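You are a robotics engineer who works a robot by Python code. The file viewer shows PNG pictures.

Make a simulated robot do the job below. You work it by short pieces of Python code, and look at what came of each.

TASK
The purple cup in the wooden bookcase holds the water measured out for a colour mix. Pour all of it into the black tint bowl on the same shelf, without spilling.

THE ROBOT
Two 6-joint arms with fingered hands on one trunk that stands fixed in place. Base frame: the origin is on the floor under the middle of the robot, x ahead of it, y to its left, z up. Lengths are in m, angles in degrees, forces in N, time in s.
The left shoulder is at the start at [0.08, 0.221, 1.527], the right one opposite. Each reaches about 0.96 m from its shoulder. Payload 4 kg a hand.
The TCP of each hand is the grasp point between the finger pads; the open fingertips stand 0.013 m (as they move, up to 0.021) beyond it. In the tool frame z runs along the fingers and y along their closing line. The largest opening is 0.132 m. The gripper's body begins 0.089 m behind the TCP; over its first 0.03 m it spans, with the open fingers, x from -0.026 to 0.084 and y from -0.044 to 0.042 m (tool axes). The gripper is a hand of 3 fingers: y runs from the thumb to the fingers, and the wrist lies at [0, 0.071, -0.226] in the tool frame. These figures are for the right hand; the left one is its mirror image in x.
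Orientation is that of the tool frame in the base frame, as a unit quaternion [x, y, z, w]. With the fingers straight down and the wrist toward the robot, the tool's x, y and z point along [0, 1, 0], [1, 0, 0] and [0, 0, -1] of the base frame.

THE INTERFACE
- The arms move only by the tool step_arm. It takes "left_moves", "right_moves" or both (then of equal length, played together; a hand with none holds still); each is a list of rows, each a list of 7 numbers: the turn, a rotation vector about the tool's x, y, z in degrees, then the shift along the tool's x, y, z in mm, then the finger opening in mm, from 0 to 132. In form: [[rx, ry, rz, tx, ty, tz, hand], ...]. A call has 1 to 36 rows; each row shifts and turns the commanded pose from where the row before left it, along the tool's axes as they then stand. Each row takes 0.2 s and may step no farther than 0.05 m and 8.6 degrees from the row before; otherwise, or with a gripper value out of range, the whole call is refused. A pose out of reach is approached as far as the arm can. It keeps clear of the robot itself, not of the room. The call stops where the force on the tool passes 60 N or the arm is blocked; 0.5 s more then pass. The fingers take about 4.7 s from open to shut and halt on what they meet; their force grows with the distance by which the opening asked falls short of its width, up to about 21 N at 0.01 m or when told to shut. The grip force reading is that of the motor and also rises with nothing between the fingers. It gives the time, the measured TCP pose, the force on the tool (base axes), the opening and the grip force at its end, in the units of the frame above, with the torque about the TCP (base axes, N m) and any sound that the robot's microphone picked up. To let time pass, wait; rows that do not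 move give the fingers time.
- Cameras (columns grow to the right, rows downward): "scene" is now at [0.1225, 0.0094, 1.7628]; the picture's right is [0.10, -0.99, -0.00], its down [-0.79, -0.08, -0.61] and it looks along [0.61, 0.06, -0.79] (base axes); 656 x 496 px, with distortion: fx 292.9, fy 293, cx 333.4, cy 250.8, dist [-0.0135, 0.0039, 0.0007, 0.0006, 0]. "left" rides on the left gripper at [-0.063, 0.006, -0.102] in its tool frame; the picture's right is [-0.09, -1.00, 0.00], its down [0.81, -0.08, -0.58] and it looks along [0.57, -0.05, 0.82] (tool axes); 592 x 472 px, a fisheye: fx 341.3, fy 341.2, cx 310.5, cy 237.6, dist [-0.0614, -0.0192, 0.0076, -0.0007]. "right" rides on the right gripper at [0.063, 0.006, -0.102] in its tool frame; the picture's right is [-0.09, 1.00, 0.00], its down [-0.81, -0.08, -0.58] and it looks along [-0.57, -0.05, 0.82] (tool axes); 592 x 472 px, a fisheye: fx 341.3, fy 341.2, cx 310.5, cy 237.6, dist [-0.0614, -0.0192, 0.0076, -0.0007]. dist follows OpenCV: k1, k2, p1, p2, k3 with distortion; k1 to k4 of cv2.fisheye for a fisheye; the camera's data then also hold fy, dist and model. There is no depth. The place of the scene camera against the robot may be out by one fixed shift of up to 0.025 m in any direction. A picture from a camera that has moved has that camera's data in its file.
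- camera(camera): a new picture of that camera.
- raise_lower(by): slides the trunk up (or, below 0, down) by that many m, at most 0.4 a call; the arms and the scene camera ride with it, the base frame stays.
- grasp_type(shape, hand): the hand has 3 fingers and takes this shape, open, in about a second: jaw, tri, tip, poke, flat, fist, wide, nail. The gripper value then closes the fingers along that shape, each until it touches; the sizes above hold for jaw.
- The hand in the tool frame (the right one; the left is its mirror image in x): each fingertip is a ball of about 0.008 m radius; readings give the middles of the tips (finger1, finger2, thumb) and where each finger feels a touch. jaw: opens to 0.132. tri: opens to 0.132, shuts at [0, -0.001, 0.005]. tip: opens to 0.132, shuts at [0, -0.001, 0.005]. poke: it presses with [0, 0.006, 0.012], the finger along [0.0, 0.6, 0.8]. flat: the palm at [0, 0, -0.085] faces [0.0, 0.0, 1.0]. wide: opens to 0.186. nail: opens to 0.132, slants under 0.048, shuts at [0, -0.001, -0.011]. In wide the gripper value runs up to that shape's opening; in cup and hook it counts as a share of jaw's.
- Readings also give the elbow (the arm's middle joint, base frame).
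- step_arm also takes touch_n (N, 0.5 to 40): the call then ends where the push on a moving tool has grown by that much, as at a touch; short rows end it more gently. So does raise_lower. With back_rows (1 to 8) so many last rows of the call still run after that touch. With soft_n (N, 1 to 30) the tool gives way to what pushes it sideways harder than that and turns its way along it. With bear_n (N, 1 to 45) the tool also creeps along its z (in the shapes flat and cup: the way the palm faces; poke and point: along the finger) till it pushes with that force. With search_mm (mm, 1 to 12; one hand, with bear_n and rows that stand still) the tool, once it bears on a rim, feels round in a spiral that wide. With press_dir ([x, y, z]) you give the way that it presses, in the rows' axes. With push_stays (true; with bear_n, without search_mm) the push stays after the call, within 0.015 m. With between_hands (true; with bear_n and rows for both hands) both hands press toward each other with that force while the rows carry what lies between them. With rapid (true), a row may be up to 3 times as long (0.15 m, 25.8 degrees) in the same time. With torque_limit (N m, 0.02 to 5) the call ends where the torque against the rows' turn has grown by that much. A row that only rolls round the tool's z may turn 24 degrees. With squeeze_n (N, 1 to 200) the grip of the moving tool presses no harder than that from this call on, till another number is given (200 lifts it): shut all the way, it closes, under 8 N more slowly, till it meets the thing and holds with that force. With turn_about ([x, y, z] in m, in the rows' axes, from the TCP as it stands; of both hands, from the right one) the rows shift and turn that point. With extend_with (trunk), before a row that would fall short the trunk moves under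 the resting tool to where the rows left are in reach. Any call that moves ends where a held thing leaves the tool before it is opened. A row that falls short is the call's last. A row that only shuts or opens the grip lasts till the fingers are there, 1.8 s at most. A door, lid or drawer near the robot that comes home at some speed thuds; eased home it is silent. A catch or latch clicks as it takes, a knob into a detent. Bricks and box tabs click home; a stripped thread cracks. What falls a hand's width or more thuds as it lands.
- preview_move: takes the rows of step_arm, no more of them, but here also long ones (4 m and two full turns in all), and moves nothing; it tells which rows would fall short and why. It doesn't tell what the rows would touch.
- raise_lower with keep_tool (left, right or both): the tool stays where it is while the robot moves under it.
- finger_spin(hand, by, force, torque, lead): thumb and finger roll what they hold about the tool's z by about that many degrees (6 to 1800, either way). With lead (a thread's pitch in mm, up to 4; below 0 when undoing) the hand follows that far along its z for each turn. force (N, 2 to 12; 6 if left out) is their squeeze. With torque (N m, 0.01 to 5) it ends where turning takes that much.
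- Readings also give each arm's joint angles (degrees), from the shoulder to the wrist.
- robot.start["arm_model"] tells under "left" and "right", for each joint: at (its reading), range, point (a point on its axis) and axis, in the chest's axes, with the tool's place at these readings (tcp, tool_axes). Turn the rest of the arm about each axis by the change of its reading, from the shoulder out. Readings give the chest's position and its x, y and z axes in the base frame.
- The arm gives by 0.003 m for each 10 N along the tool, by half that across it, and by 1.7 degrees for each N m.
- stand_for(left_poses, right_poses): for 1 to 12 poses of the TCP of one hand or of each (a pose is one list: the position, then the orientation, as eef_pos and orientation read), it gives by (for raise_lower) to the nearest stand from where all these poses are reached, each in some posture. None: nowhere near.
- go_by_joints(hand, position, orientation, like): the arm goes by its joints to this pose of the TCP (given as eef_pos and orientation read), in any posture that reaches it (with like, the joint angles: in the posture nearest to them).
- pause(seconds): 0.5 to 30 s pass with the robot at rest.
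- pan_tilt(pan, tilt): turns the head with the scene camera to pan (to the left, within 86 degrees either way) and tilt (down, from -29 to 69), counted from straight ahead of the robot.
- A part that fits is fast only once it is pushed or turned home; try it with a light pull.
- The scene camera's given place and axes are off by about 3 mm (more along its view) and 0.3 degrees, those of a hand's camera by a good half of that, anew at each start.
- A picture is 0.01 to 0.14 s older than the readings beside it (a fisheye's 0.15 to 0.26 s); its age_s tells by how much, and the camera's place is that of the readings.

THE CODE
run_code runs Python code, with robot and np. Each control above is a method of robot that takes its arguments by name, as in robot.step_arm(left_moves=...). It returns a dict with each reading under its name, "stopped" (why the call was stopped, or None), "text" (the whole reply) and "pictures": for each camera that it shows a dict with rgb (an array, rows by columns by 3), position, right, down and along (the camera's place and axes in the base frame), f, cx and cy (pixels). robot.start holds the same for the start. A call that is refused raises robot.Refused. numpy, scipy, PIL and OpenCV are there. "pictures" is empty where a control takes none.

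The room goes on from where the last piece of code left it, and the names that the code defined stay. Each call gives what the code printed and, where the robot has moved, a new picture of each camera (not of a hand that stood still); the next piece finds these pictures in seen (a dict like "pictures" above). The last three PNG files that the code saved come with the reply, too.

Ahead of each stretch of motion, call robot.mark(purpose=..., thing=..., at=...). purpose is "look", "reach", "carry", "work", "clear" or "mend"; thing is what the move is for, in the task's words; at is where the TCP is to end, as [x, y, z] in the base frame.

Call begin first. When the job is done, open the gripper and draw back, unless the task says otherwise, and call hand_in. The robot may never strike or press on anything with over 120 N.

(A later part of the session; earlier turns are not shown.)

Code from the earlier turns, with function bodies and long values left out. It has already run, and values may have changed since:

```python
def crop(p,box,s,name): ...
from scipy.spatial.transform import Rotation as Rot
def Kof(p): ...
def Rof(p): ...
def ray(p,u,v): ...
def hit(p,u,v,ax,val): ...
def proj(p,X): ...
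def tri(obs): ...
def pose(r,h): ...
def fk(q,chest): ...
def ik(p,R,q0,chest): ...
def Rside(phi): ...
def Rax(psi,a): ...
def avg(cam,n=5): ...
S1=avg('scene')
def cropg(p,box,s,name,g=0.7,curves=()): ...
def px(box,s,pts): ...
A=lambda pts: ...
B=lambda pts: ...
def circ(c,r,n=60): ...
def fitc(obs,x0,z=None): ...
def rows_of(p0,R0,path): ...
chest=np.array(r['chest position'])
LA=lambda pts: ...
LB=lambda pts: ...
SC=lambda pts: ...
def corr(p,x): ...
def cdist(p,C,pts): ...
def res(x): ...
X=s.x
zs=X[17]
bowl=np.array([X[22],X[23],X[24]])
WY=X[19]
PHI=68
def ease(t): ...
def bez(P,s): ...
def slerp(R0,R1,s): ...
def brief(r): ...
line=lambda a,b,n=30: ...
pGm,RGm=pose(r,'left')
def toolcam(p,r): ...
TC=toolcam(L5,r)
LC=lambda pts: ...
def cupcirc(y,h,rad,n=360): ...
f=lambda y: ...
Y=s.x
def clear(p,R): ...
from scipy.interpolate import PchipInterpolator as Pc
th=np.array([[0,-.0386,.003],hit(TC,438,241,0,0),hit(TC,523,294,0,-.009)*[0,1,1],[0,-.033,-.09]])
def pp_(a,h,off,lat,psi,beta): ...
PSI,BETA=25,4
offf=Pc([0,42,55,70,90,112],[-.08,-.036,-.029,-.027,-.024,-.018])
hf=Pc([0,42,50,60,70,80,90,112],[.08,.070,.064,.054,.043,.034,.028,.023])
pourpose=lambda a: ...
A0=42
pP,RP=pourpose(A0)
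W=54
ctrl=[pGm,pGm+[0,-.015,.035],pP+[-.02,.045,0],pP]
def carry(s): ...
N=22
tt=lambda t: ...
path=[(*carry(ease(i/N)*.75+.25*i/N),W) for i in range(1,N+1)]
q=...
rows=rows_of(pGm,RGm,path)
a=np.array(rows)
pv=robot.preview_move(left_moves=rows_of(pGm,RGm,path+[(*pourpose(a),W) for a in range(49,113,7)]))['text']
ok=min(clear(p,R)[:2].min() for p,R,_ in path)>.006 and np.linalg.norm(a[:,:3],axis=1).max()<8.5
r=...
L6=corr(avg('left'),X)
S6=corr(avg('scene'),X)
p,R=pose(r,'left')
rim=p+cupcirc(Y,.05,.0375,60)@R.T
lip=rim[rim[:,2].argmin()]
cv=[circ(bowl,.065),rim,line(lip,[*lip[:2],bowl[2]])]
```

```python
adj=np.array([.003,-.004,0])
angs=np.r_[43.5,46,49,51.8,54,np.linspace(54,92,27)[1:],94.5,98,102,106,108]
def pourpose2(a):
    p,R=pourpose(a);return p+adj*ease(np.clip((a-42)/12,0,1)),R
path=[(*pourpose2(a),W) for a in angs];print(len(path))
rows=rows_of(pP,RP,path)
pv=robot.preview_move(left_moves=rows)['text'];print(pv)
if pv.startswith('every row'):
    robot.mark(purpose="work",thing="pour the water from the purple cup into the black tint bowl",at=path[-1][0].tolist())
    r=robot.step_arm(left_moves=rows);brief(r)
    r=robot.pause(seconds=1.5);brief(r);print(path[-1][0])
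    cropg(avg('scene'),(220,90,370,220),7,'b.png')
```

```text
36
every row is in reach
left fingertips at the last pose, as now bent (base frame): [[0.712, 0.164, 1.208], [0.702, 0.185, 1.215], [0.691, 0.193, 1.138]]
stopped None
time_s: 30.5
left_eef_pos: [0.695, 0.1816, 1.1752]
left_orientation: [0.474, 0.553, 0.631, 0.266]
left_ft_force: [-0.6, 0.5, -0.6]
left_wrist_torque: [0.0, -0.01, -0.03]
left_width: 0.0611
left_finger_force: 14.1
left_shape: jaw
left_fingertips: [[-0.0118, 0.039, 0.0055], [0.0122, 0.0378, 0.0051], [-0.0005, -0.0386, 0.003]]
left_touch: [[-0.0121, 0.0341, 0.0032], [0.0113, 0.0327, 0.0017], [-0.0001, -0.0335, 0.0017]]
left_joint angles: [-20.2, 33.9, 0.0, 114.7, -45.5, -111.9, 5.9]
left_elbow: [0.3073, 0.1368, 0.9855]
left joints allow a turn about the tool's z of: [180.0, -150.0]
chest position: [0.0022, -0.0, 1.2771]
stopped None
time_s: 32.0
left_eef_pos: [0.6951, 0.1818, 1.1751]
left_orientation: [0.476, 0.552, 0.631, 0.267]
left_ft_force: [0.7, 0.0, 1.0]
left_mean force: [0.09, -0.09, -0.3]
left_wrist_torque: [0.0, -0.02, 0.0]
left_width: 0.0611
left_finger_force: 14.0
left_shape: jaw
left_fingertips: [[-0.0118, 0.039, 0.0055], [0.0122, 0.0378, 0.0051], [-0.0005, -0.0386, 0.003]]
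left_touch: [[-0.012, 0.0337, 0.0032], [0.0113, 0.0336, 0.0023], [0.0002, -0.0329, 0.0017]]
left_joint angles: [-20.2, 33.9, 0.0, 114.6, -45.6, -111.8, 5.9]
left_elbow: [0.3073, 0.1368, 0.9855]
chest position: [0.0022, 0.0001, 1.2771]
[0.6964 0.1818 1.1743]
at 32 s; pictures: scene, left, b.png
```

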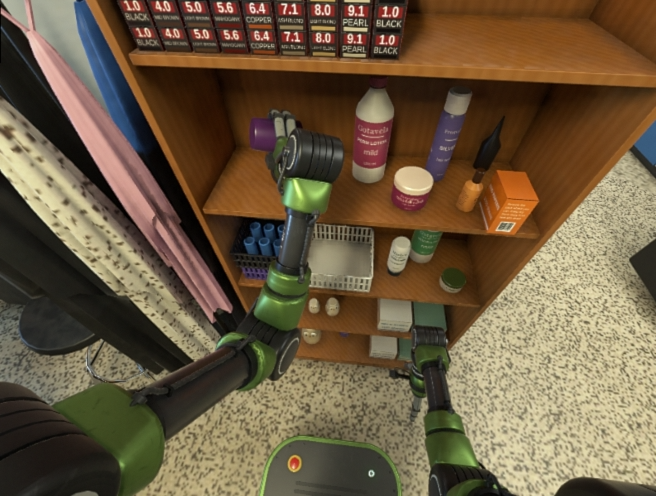

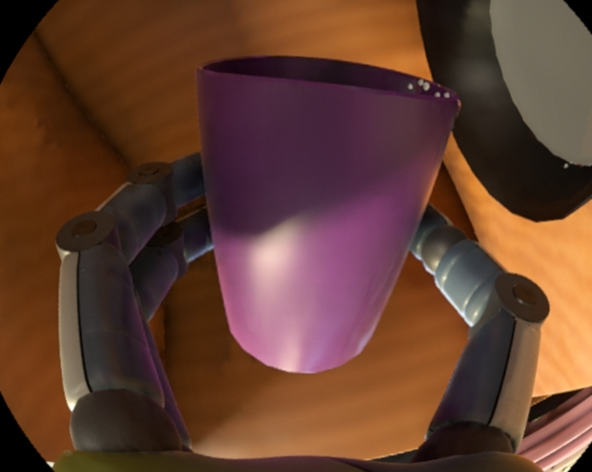

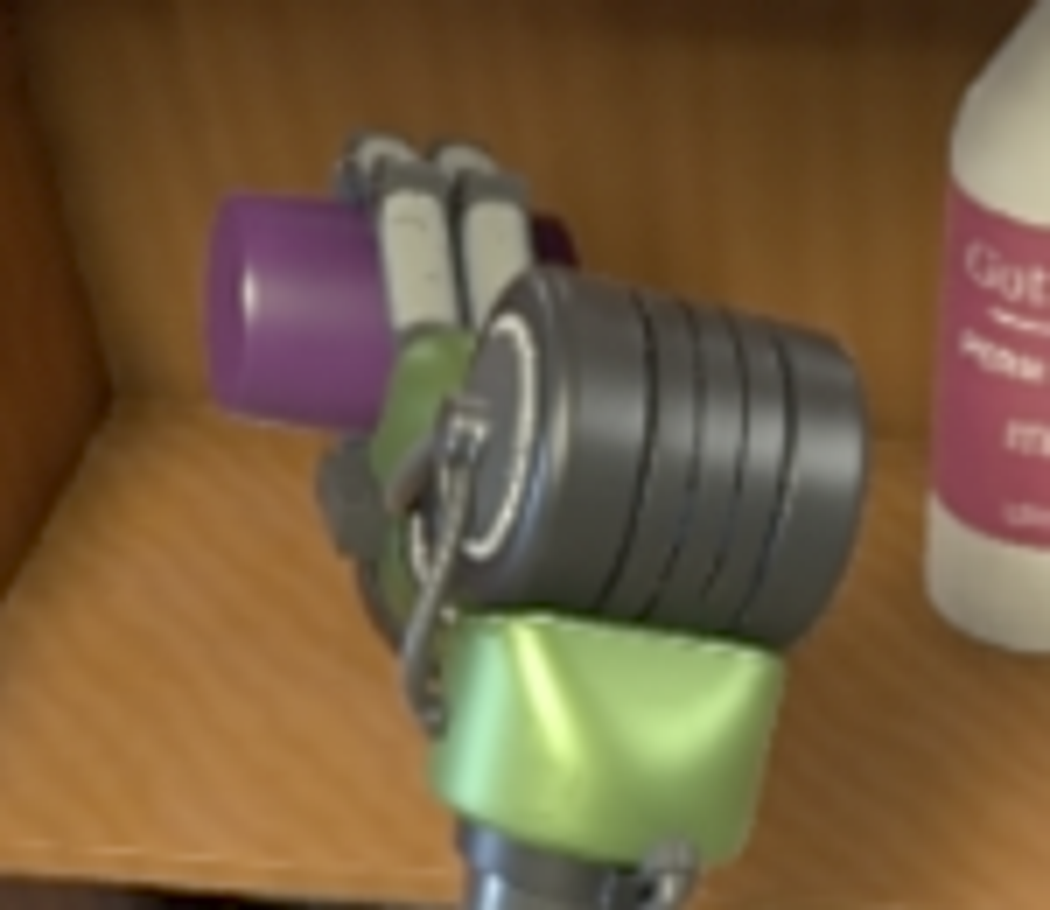

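```python
pE,RE=pourpose2(108)
pD=pGm+np.array([.002,-.006,0]);pU=pD+[0,0,.006]
ctrl=[pU,pU+[0,-.008,.032],pP+[-.02,.045,0],pP]
back=[(*pourpose2(a),W) for a in (106,101,94,86,78,70,62,54,47)]
def carry2(s):
    a=A0*np.clip((s-.3)/.7,0,1)**1.3;ph=PHI+(PSI-BETA-PHI)*ease(np.clip((s-.03)/.97,0,1))
    return bez(ctrl,s),Rax(ph+BETA,a)@Rside(ph)
N=16
back+=[(*carry2(.98*(1-np.sin(np.pi/2*i/N)*.75-.25*i/N)),W) for i in range(0,N+1)]
rows=rows_of(pE,RE,back);a=np.array(rows);print(np.linalg.norm(a[:,:3],axis=1).round(1),np.linalg.norm(a[:,3:6],axis=1).round(1))
cl=np.array([clear(p,R) for p,R,_ in back]);print(cl.min(0))
FP=np.array([[.012,.039,.005],[.012,.047,-.01],[.012,.058,-.047],[-.012,.039,.005]])
fw=min(WY-(p+FP@R.T)[:,1].max()-.01 for p,R,_ in back);print('finger-wall',fw)
pv=robot.preview_move(left_moves=rows)['text'];print(pv)
if pv.startswith('every row') and np.linalg.norm(a[:,:3],axis=1).max()<8.55 and cl[:,[0,1,3]].min()>.005 and fw>.005:
    robot.mark(purpose="carry",thing="purple cup",at=pD.tolist())
    r=robot.step_arm(left_moves=rows);brief(r);print(pU)
```

```text
[2.  5.  7.  8.  8.  8.  8.  8.  7.  6.6 6.8 7.1 7.4 7.6 7.5 7.  6.3 5.3
 3.9 2.9 2.1 1.3 0.7 0.3 0.  0. ] [ 2.7  6.3  8.   7.9  5.9  4.3  2.8  2.   6.2  7.5 12.4 11.7 11.1 10.4
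  9.7  9.   8.3  7.6  6.9  6.1  5.4  4.7  4.   3.3  2.6  1.9]
[0.0291 0.0064 0.0071 0.0095]
finger-wall 0.016087519194976703
every row is in reach
left fingertips at the last pose, as now bent (base frame): [[0.6, 0.324, 1.107], [0.601, 0.324, 1.083], [0.672, 0.293, 1.095]]
stopped None
time_s: 37.6
left_eef_pos: [0.6346, 0.3058, 1.0956]
left_orientation: [-0.397, 0.585, 0.397, 0.586]
left_ft_force: [0.4, 0.8, 0.7]
left_wrist_torque: [0.0, -0.02, 0.01]
left_width: 0.0607
left_finger_force: 13.9
left_shape: jaw
left_fingertips: [[-0.0118, 0.039, 0.0055], [0.0122, 0.0378, 0.0051], [-0.0005, -0.0386, 0.003]]
left_touch: [[-0.0112, 0.0338, 0.0031], [0.0108, 0.033, 0.002], [0.0, -0.0329, 0.0025]]
left_joint angles: [-13.7, 12.7, 0.0, 114.6, -56.1, -53.7, 131.4]
left_elbow: [0.1947, 0.1907, 0.9215]
left joints allow a turn about the tool's z of: [100.0, -20.0]
chest position: [0.0019, 0.0004, 1.2771]
[0.6356 0.3051 1.0944]
at 38 s; pictures: scene, left
```

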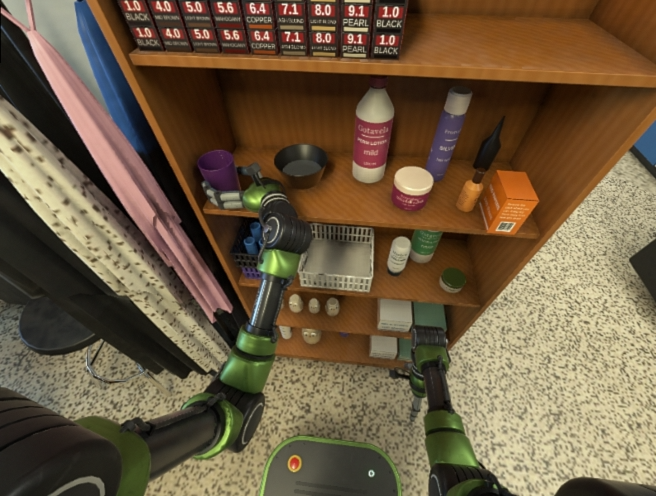

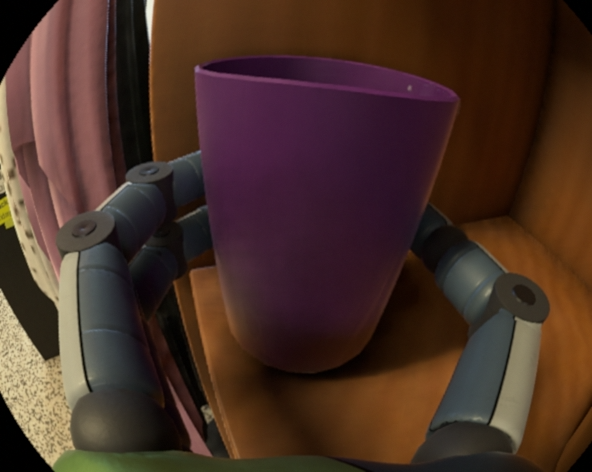

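```python
S7=corr(avg('scene',8),X)
cropg(S7,(255,125,355,215),10,'a.png',curves=[circ([*bowl[:2],zs+h],.040+.023*h/.06,50) for h in (.025,)])
cropg(S1,(255,125,355,215),10,'b.png')
print('cup ml',np.pi*.0305**2*.043*1e6,'bowl ml at 25 mm',np.pi*.045**2*.022*1e6)
```

```text
cup ml 125.6660623380819 bowl ml at 25 mm 139.95795271742526
at 38 s; pictures: a.png, b.png
```

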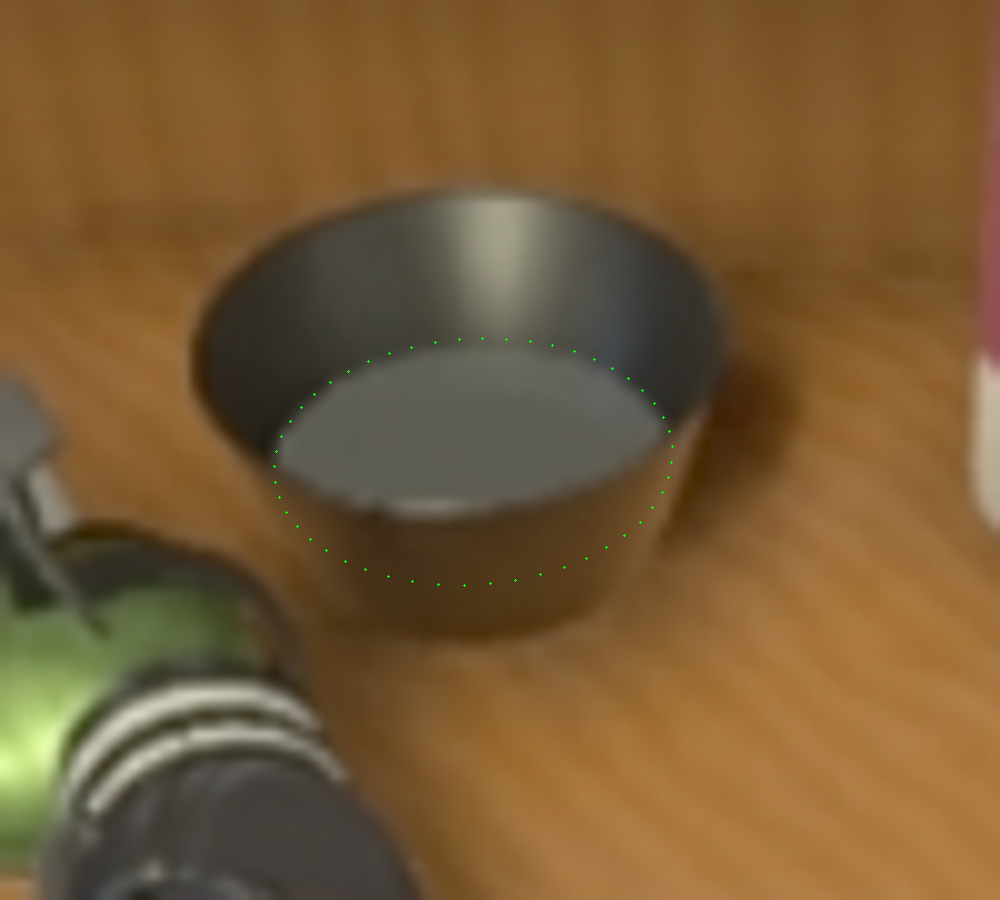

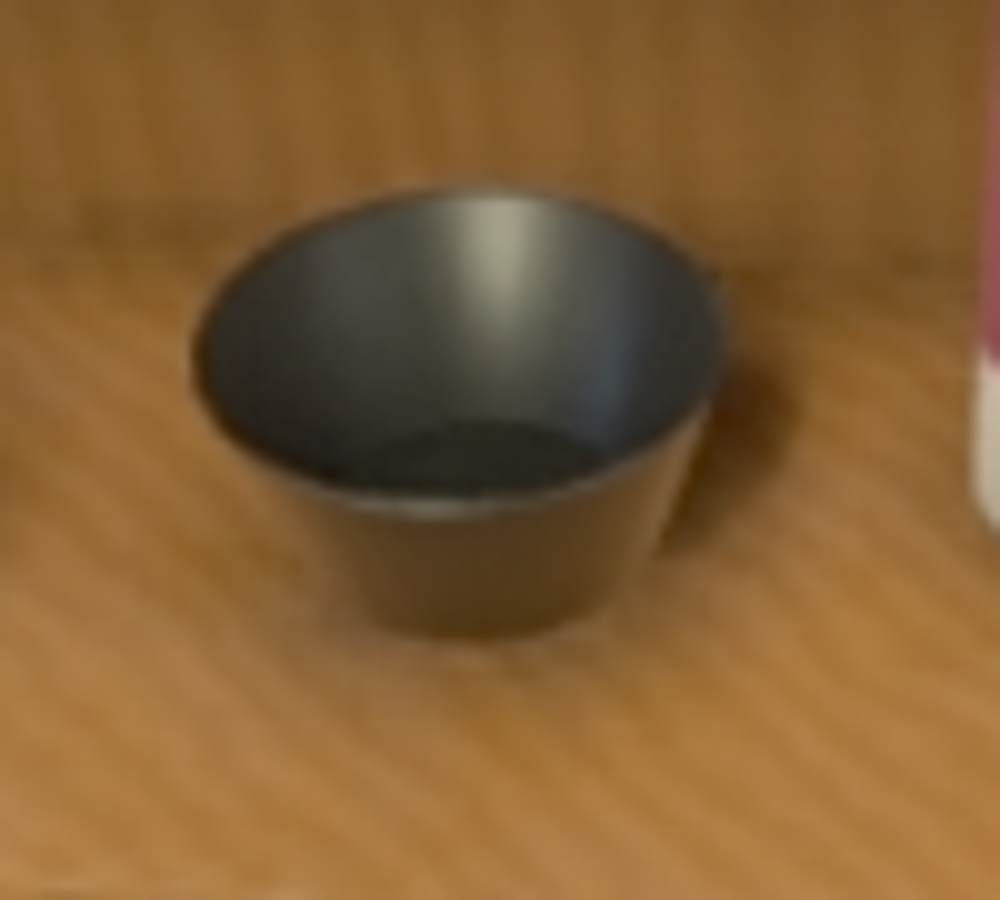

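```python
robot.mark(purpose="carry",thing="purple cup",at=pD.tolist())
r=robot.step_arm(left_moves=[[0,0,0,d_,0,0,W] for d_ in (2,2,1.3,.8,.5)],touch_n=2.5);brief(r)
```

```text
stopped None
time_s: 38.9
left_eef_pos: [0.6346, 0.3066, 1.0888]
left_orientation: [-0.397, 0.585, 0.396, 0.585]
left_ft_force: [0.0, -0.1, -0.8]
left_wrist_torque: [0.0, 0.02, -0.01]
left_width: 0.0607
left_finger_force: 13.9
left_shape: jaw
left_fingertips: [[-0.0118, 0.039, 0.0055], [0.0122, 0.0378, 0.0051], [-0.0005, -0.0386, 0.003]]
left_touch: [[-0.0118, 0.034, 0.0029], [0.0111, 0.0335, 0.0023], [-0.0002, -0.033, 0.0017]]
left_joint angles: [-13.7, 12.3, 0.0, 114.0, -56.7, -53.1, 132.4]
left_elbow: [0.195, 0.1921, 0.9175]
left joints allow a turn about the tool's z of: [100.0, -20.0]
chest position: [0.0018, 0.0004, 1.2771]
at 39 s; pictures: scene, left
```

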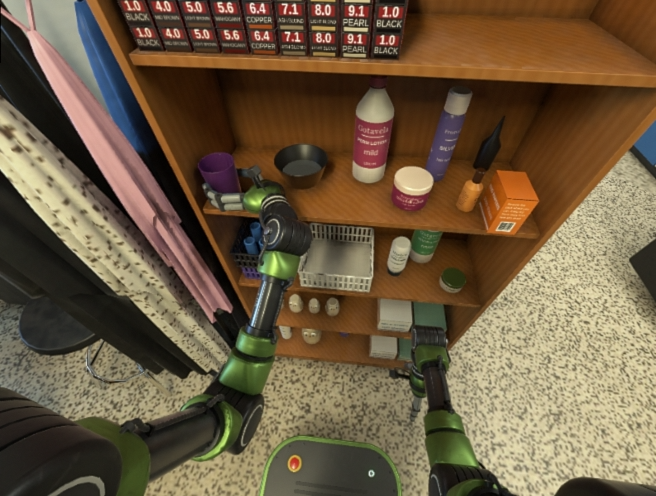

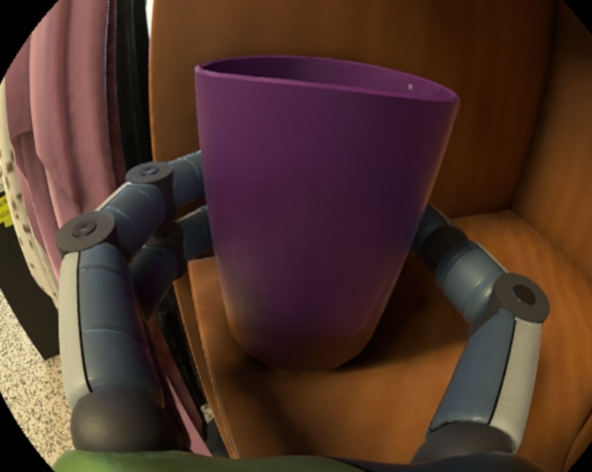

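```python
pOut=np.array([.50,.18,1.11])
robot.mark(purpose="clear",thing="purple cup",at=pOut.tolist())
r=robot.step_arm(left_moves=[[0,0,0,.4,0,0,62],[0,0,0,0,0,0,86]]);brief(r)
if r['left_width']>.08:
    pc,Rc=pose(r,'left');N=13
    path=[(bez([pc,pc-.09*Rc[:,2],pc-.125*Rc[:,2],pOut],ease(i/N)),slerp(Rc,Rside(55),ease(np.clip((ease(i/N)-.35)/.65,0,1))),86) for i in range(1,N+1)]
    tips=np.array([[0,.051,.005],[0,-.052,.004]]);cc=pc+Rc@[0,0,-.002]
    gap=min(np.linalg.norm((p+tips@R.T-cc)[:,:2],axis=1).min() for p,R,_ in path)-.035-.0085;print(gap)
    if gap>.004:
        r=robot.step_arm(left_moves=rows_of(pc,Rc,path));brief(r)
        cropg(avg('scene'),(175,110,400,300),5,'a.png')
```

```text
stopped None
time_s: 40.0
left_eef_pos: [0.6347, 0.3061, 1.0887]
left_orientation: [-0.397, 0.586, 0.396, 0.586]
left_ft_force: [0.5, 0.2, 0.8]
left_wrist_torque: [0.01, -0.05, 0.04]
left_width: 0.0839
left_finger_force: 0.1
left_shape: jaw
left_fingertips: [[-0.0116, 0.0507, 0.0054], [0.0121, 0.0506, 0.005], [-0.0001, -0.0513, 0.0041]]
left_joint angles: [-13.7, 12.3, 0.0, 114.0, -56.7, -53.1, 132.4]
left_elbow: [0.195, 0.1921, 0.9175]
left joints allow a turn about the tool's z of: [100.0, -20.0]
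chest position: [0.0018, 0.0004, 1.2771]
0.007561543487761065
stopped None
time_s: 43.1
left_eef_pos: [0.5007, 0.1782, 1.1086]
left_orientation: [-0.328, 0.627, 0.327, 0.626]
left_ft_force: [0.4, -0.8, 0.3]
left_wrist_torque: [-0.01, 0.01, 0.0]
left_width: 0.0838
left_finger_force: 0.0
left_shape: jaw
left_fingertips: [[-0.0116, 0.0507, 0.0054], [0.0121, 0.0506, 0.005], [-0.0001, -0.0513, 0.0041]]
left_joint angles: [-38.7, -2.1, 0.0, 135.9, -63.3, -64.8, 130.3]
left_elbow: [0.0981, 0.207, 0.9004]
left joints allow a turn about the tool's z of: [70.0, -30.0]
chest position: [0.0018, -0.0006, 1.2766]
at 43 s; pictures: scene, left, a.png
```

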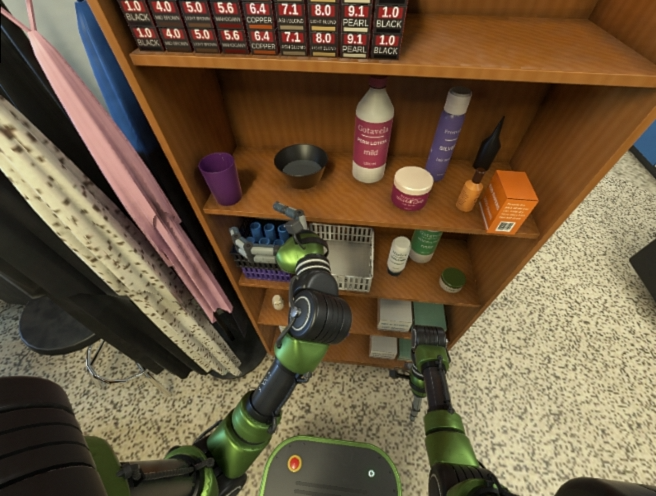

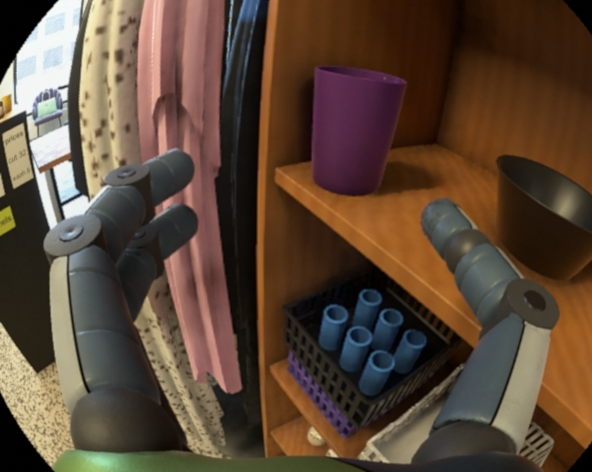

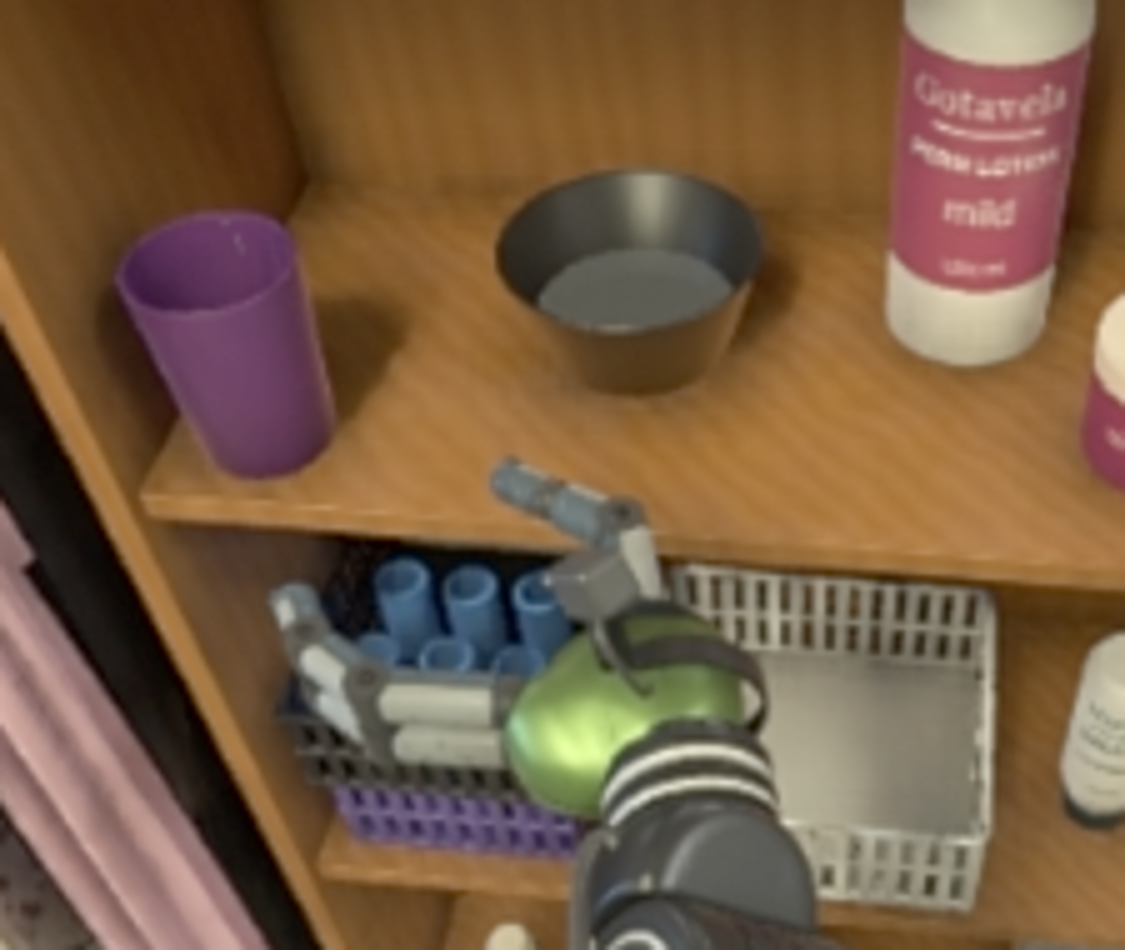

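Request:
hand_in()

```text
Handed in.
```

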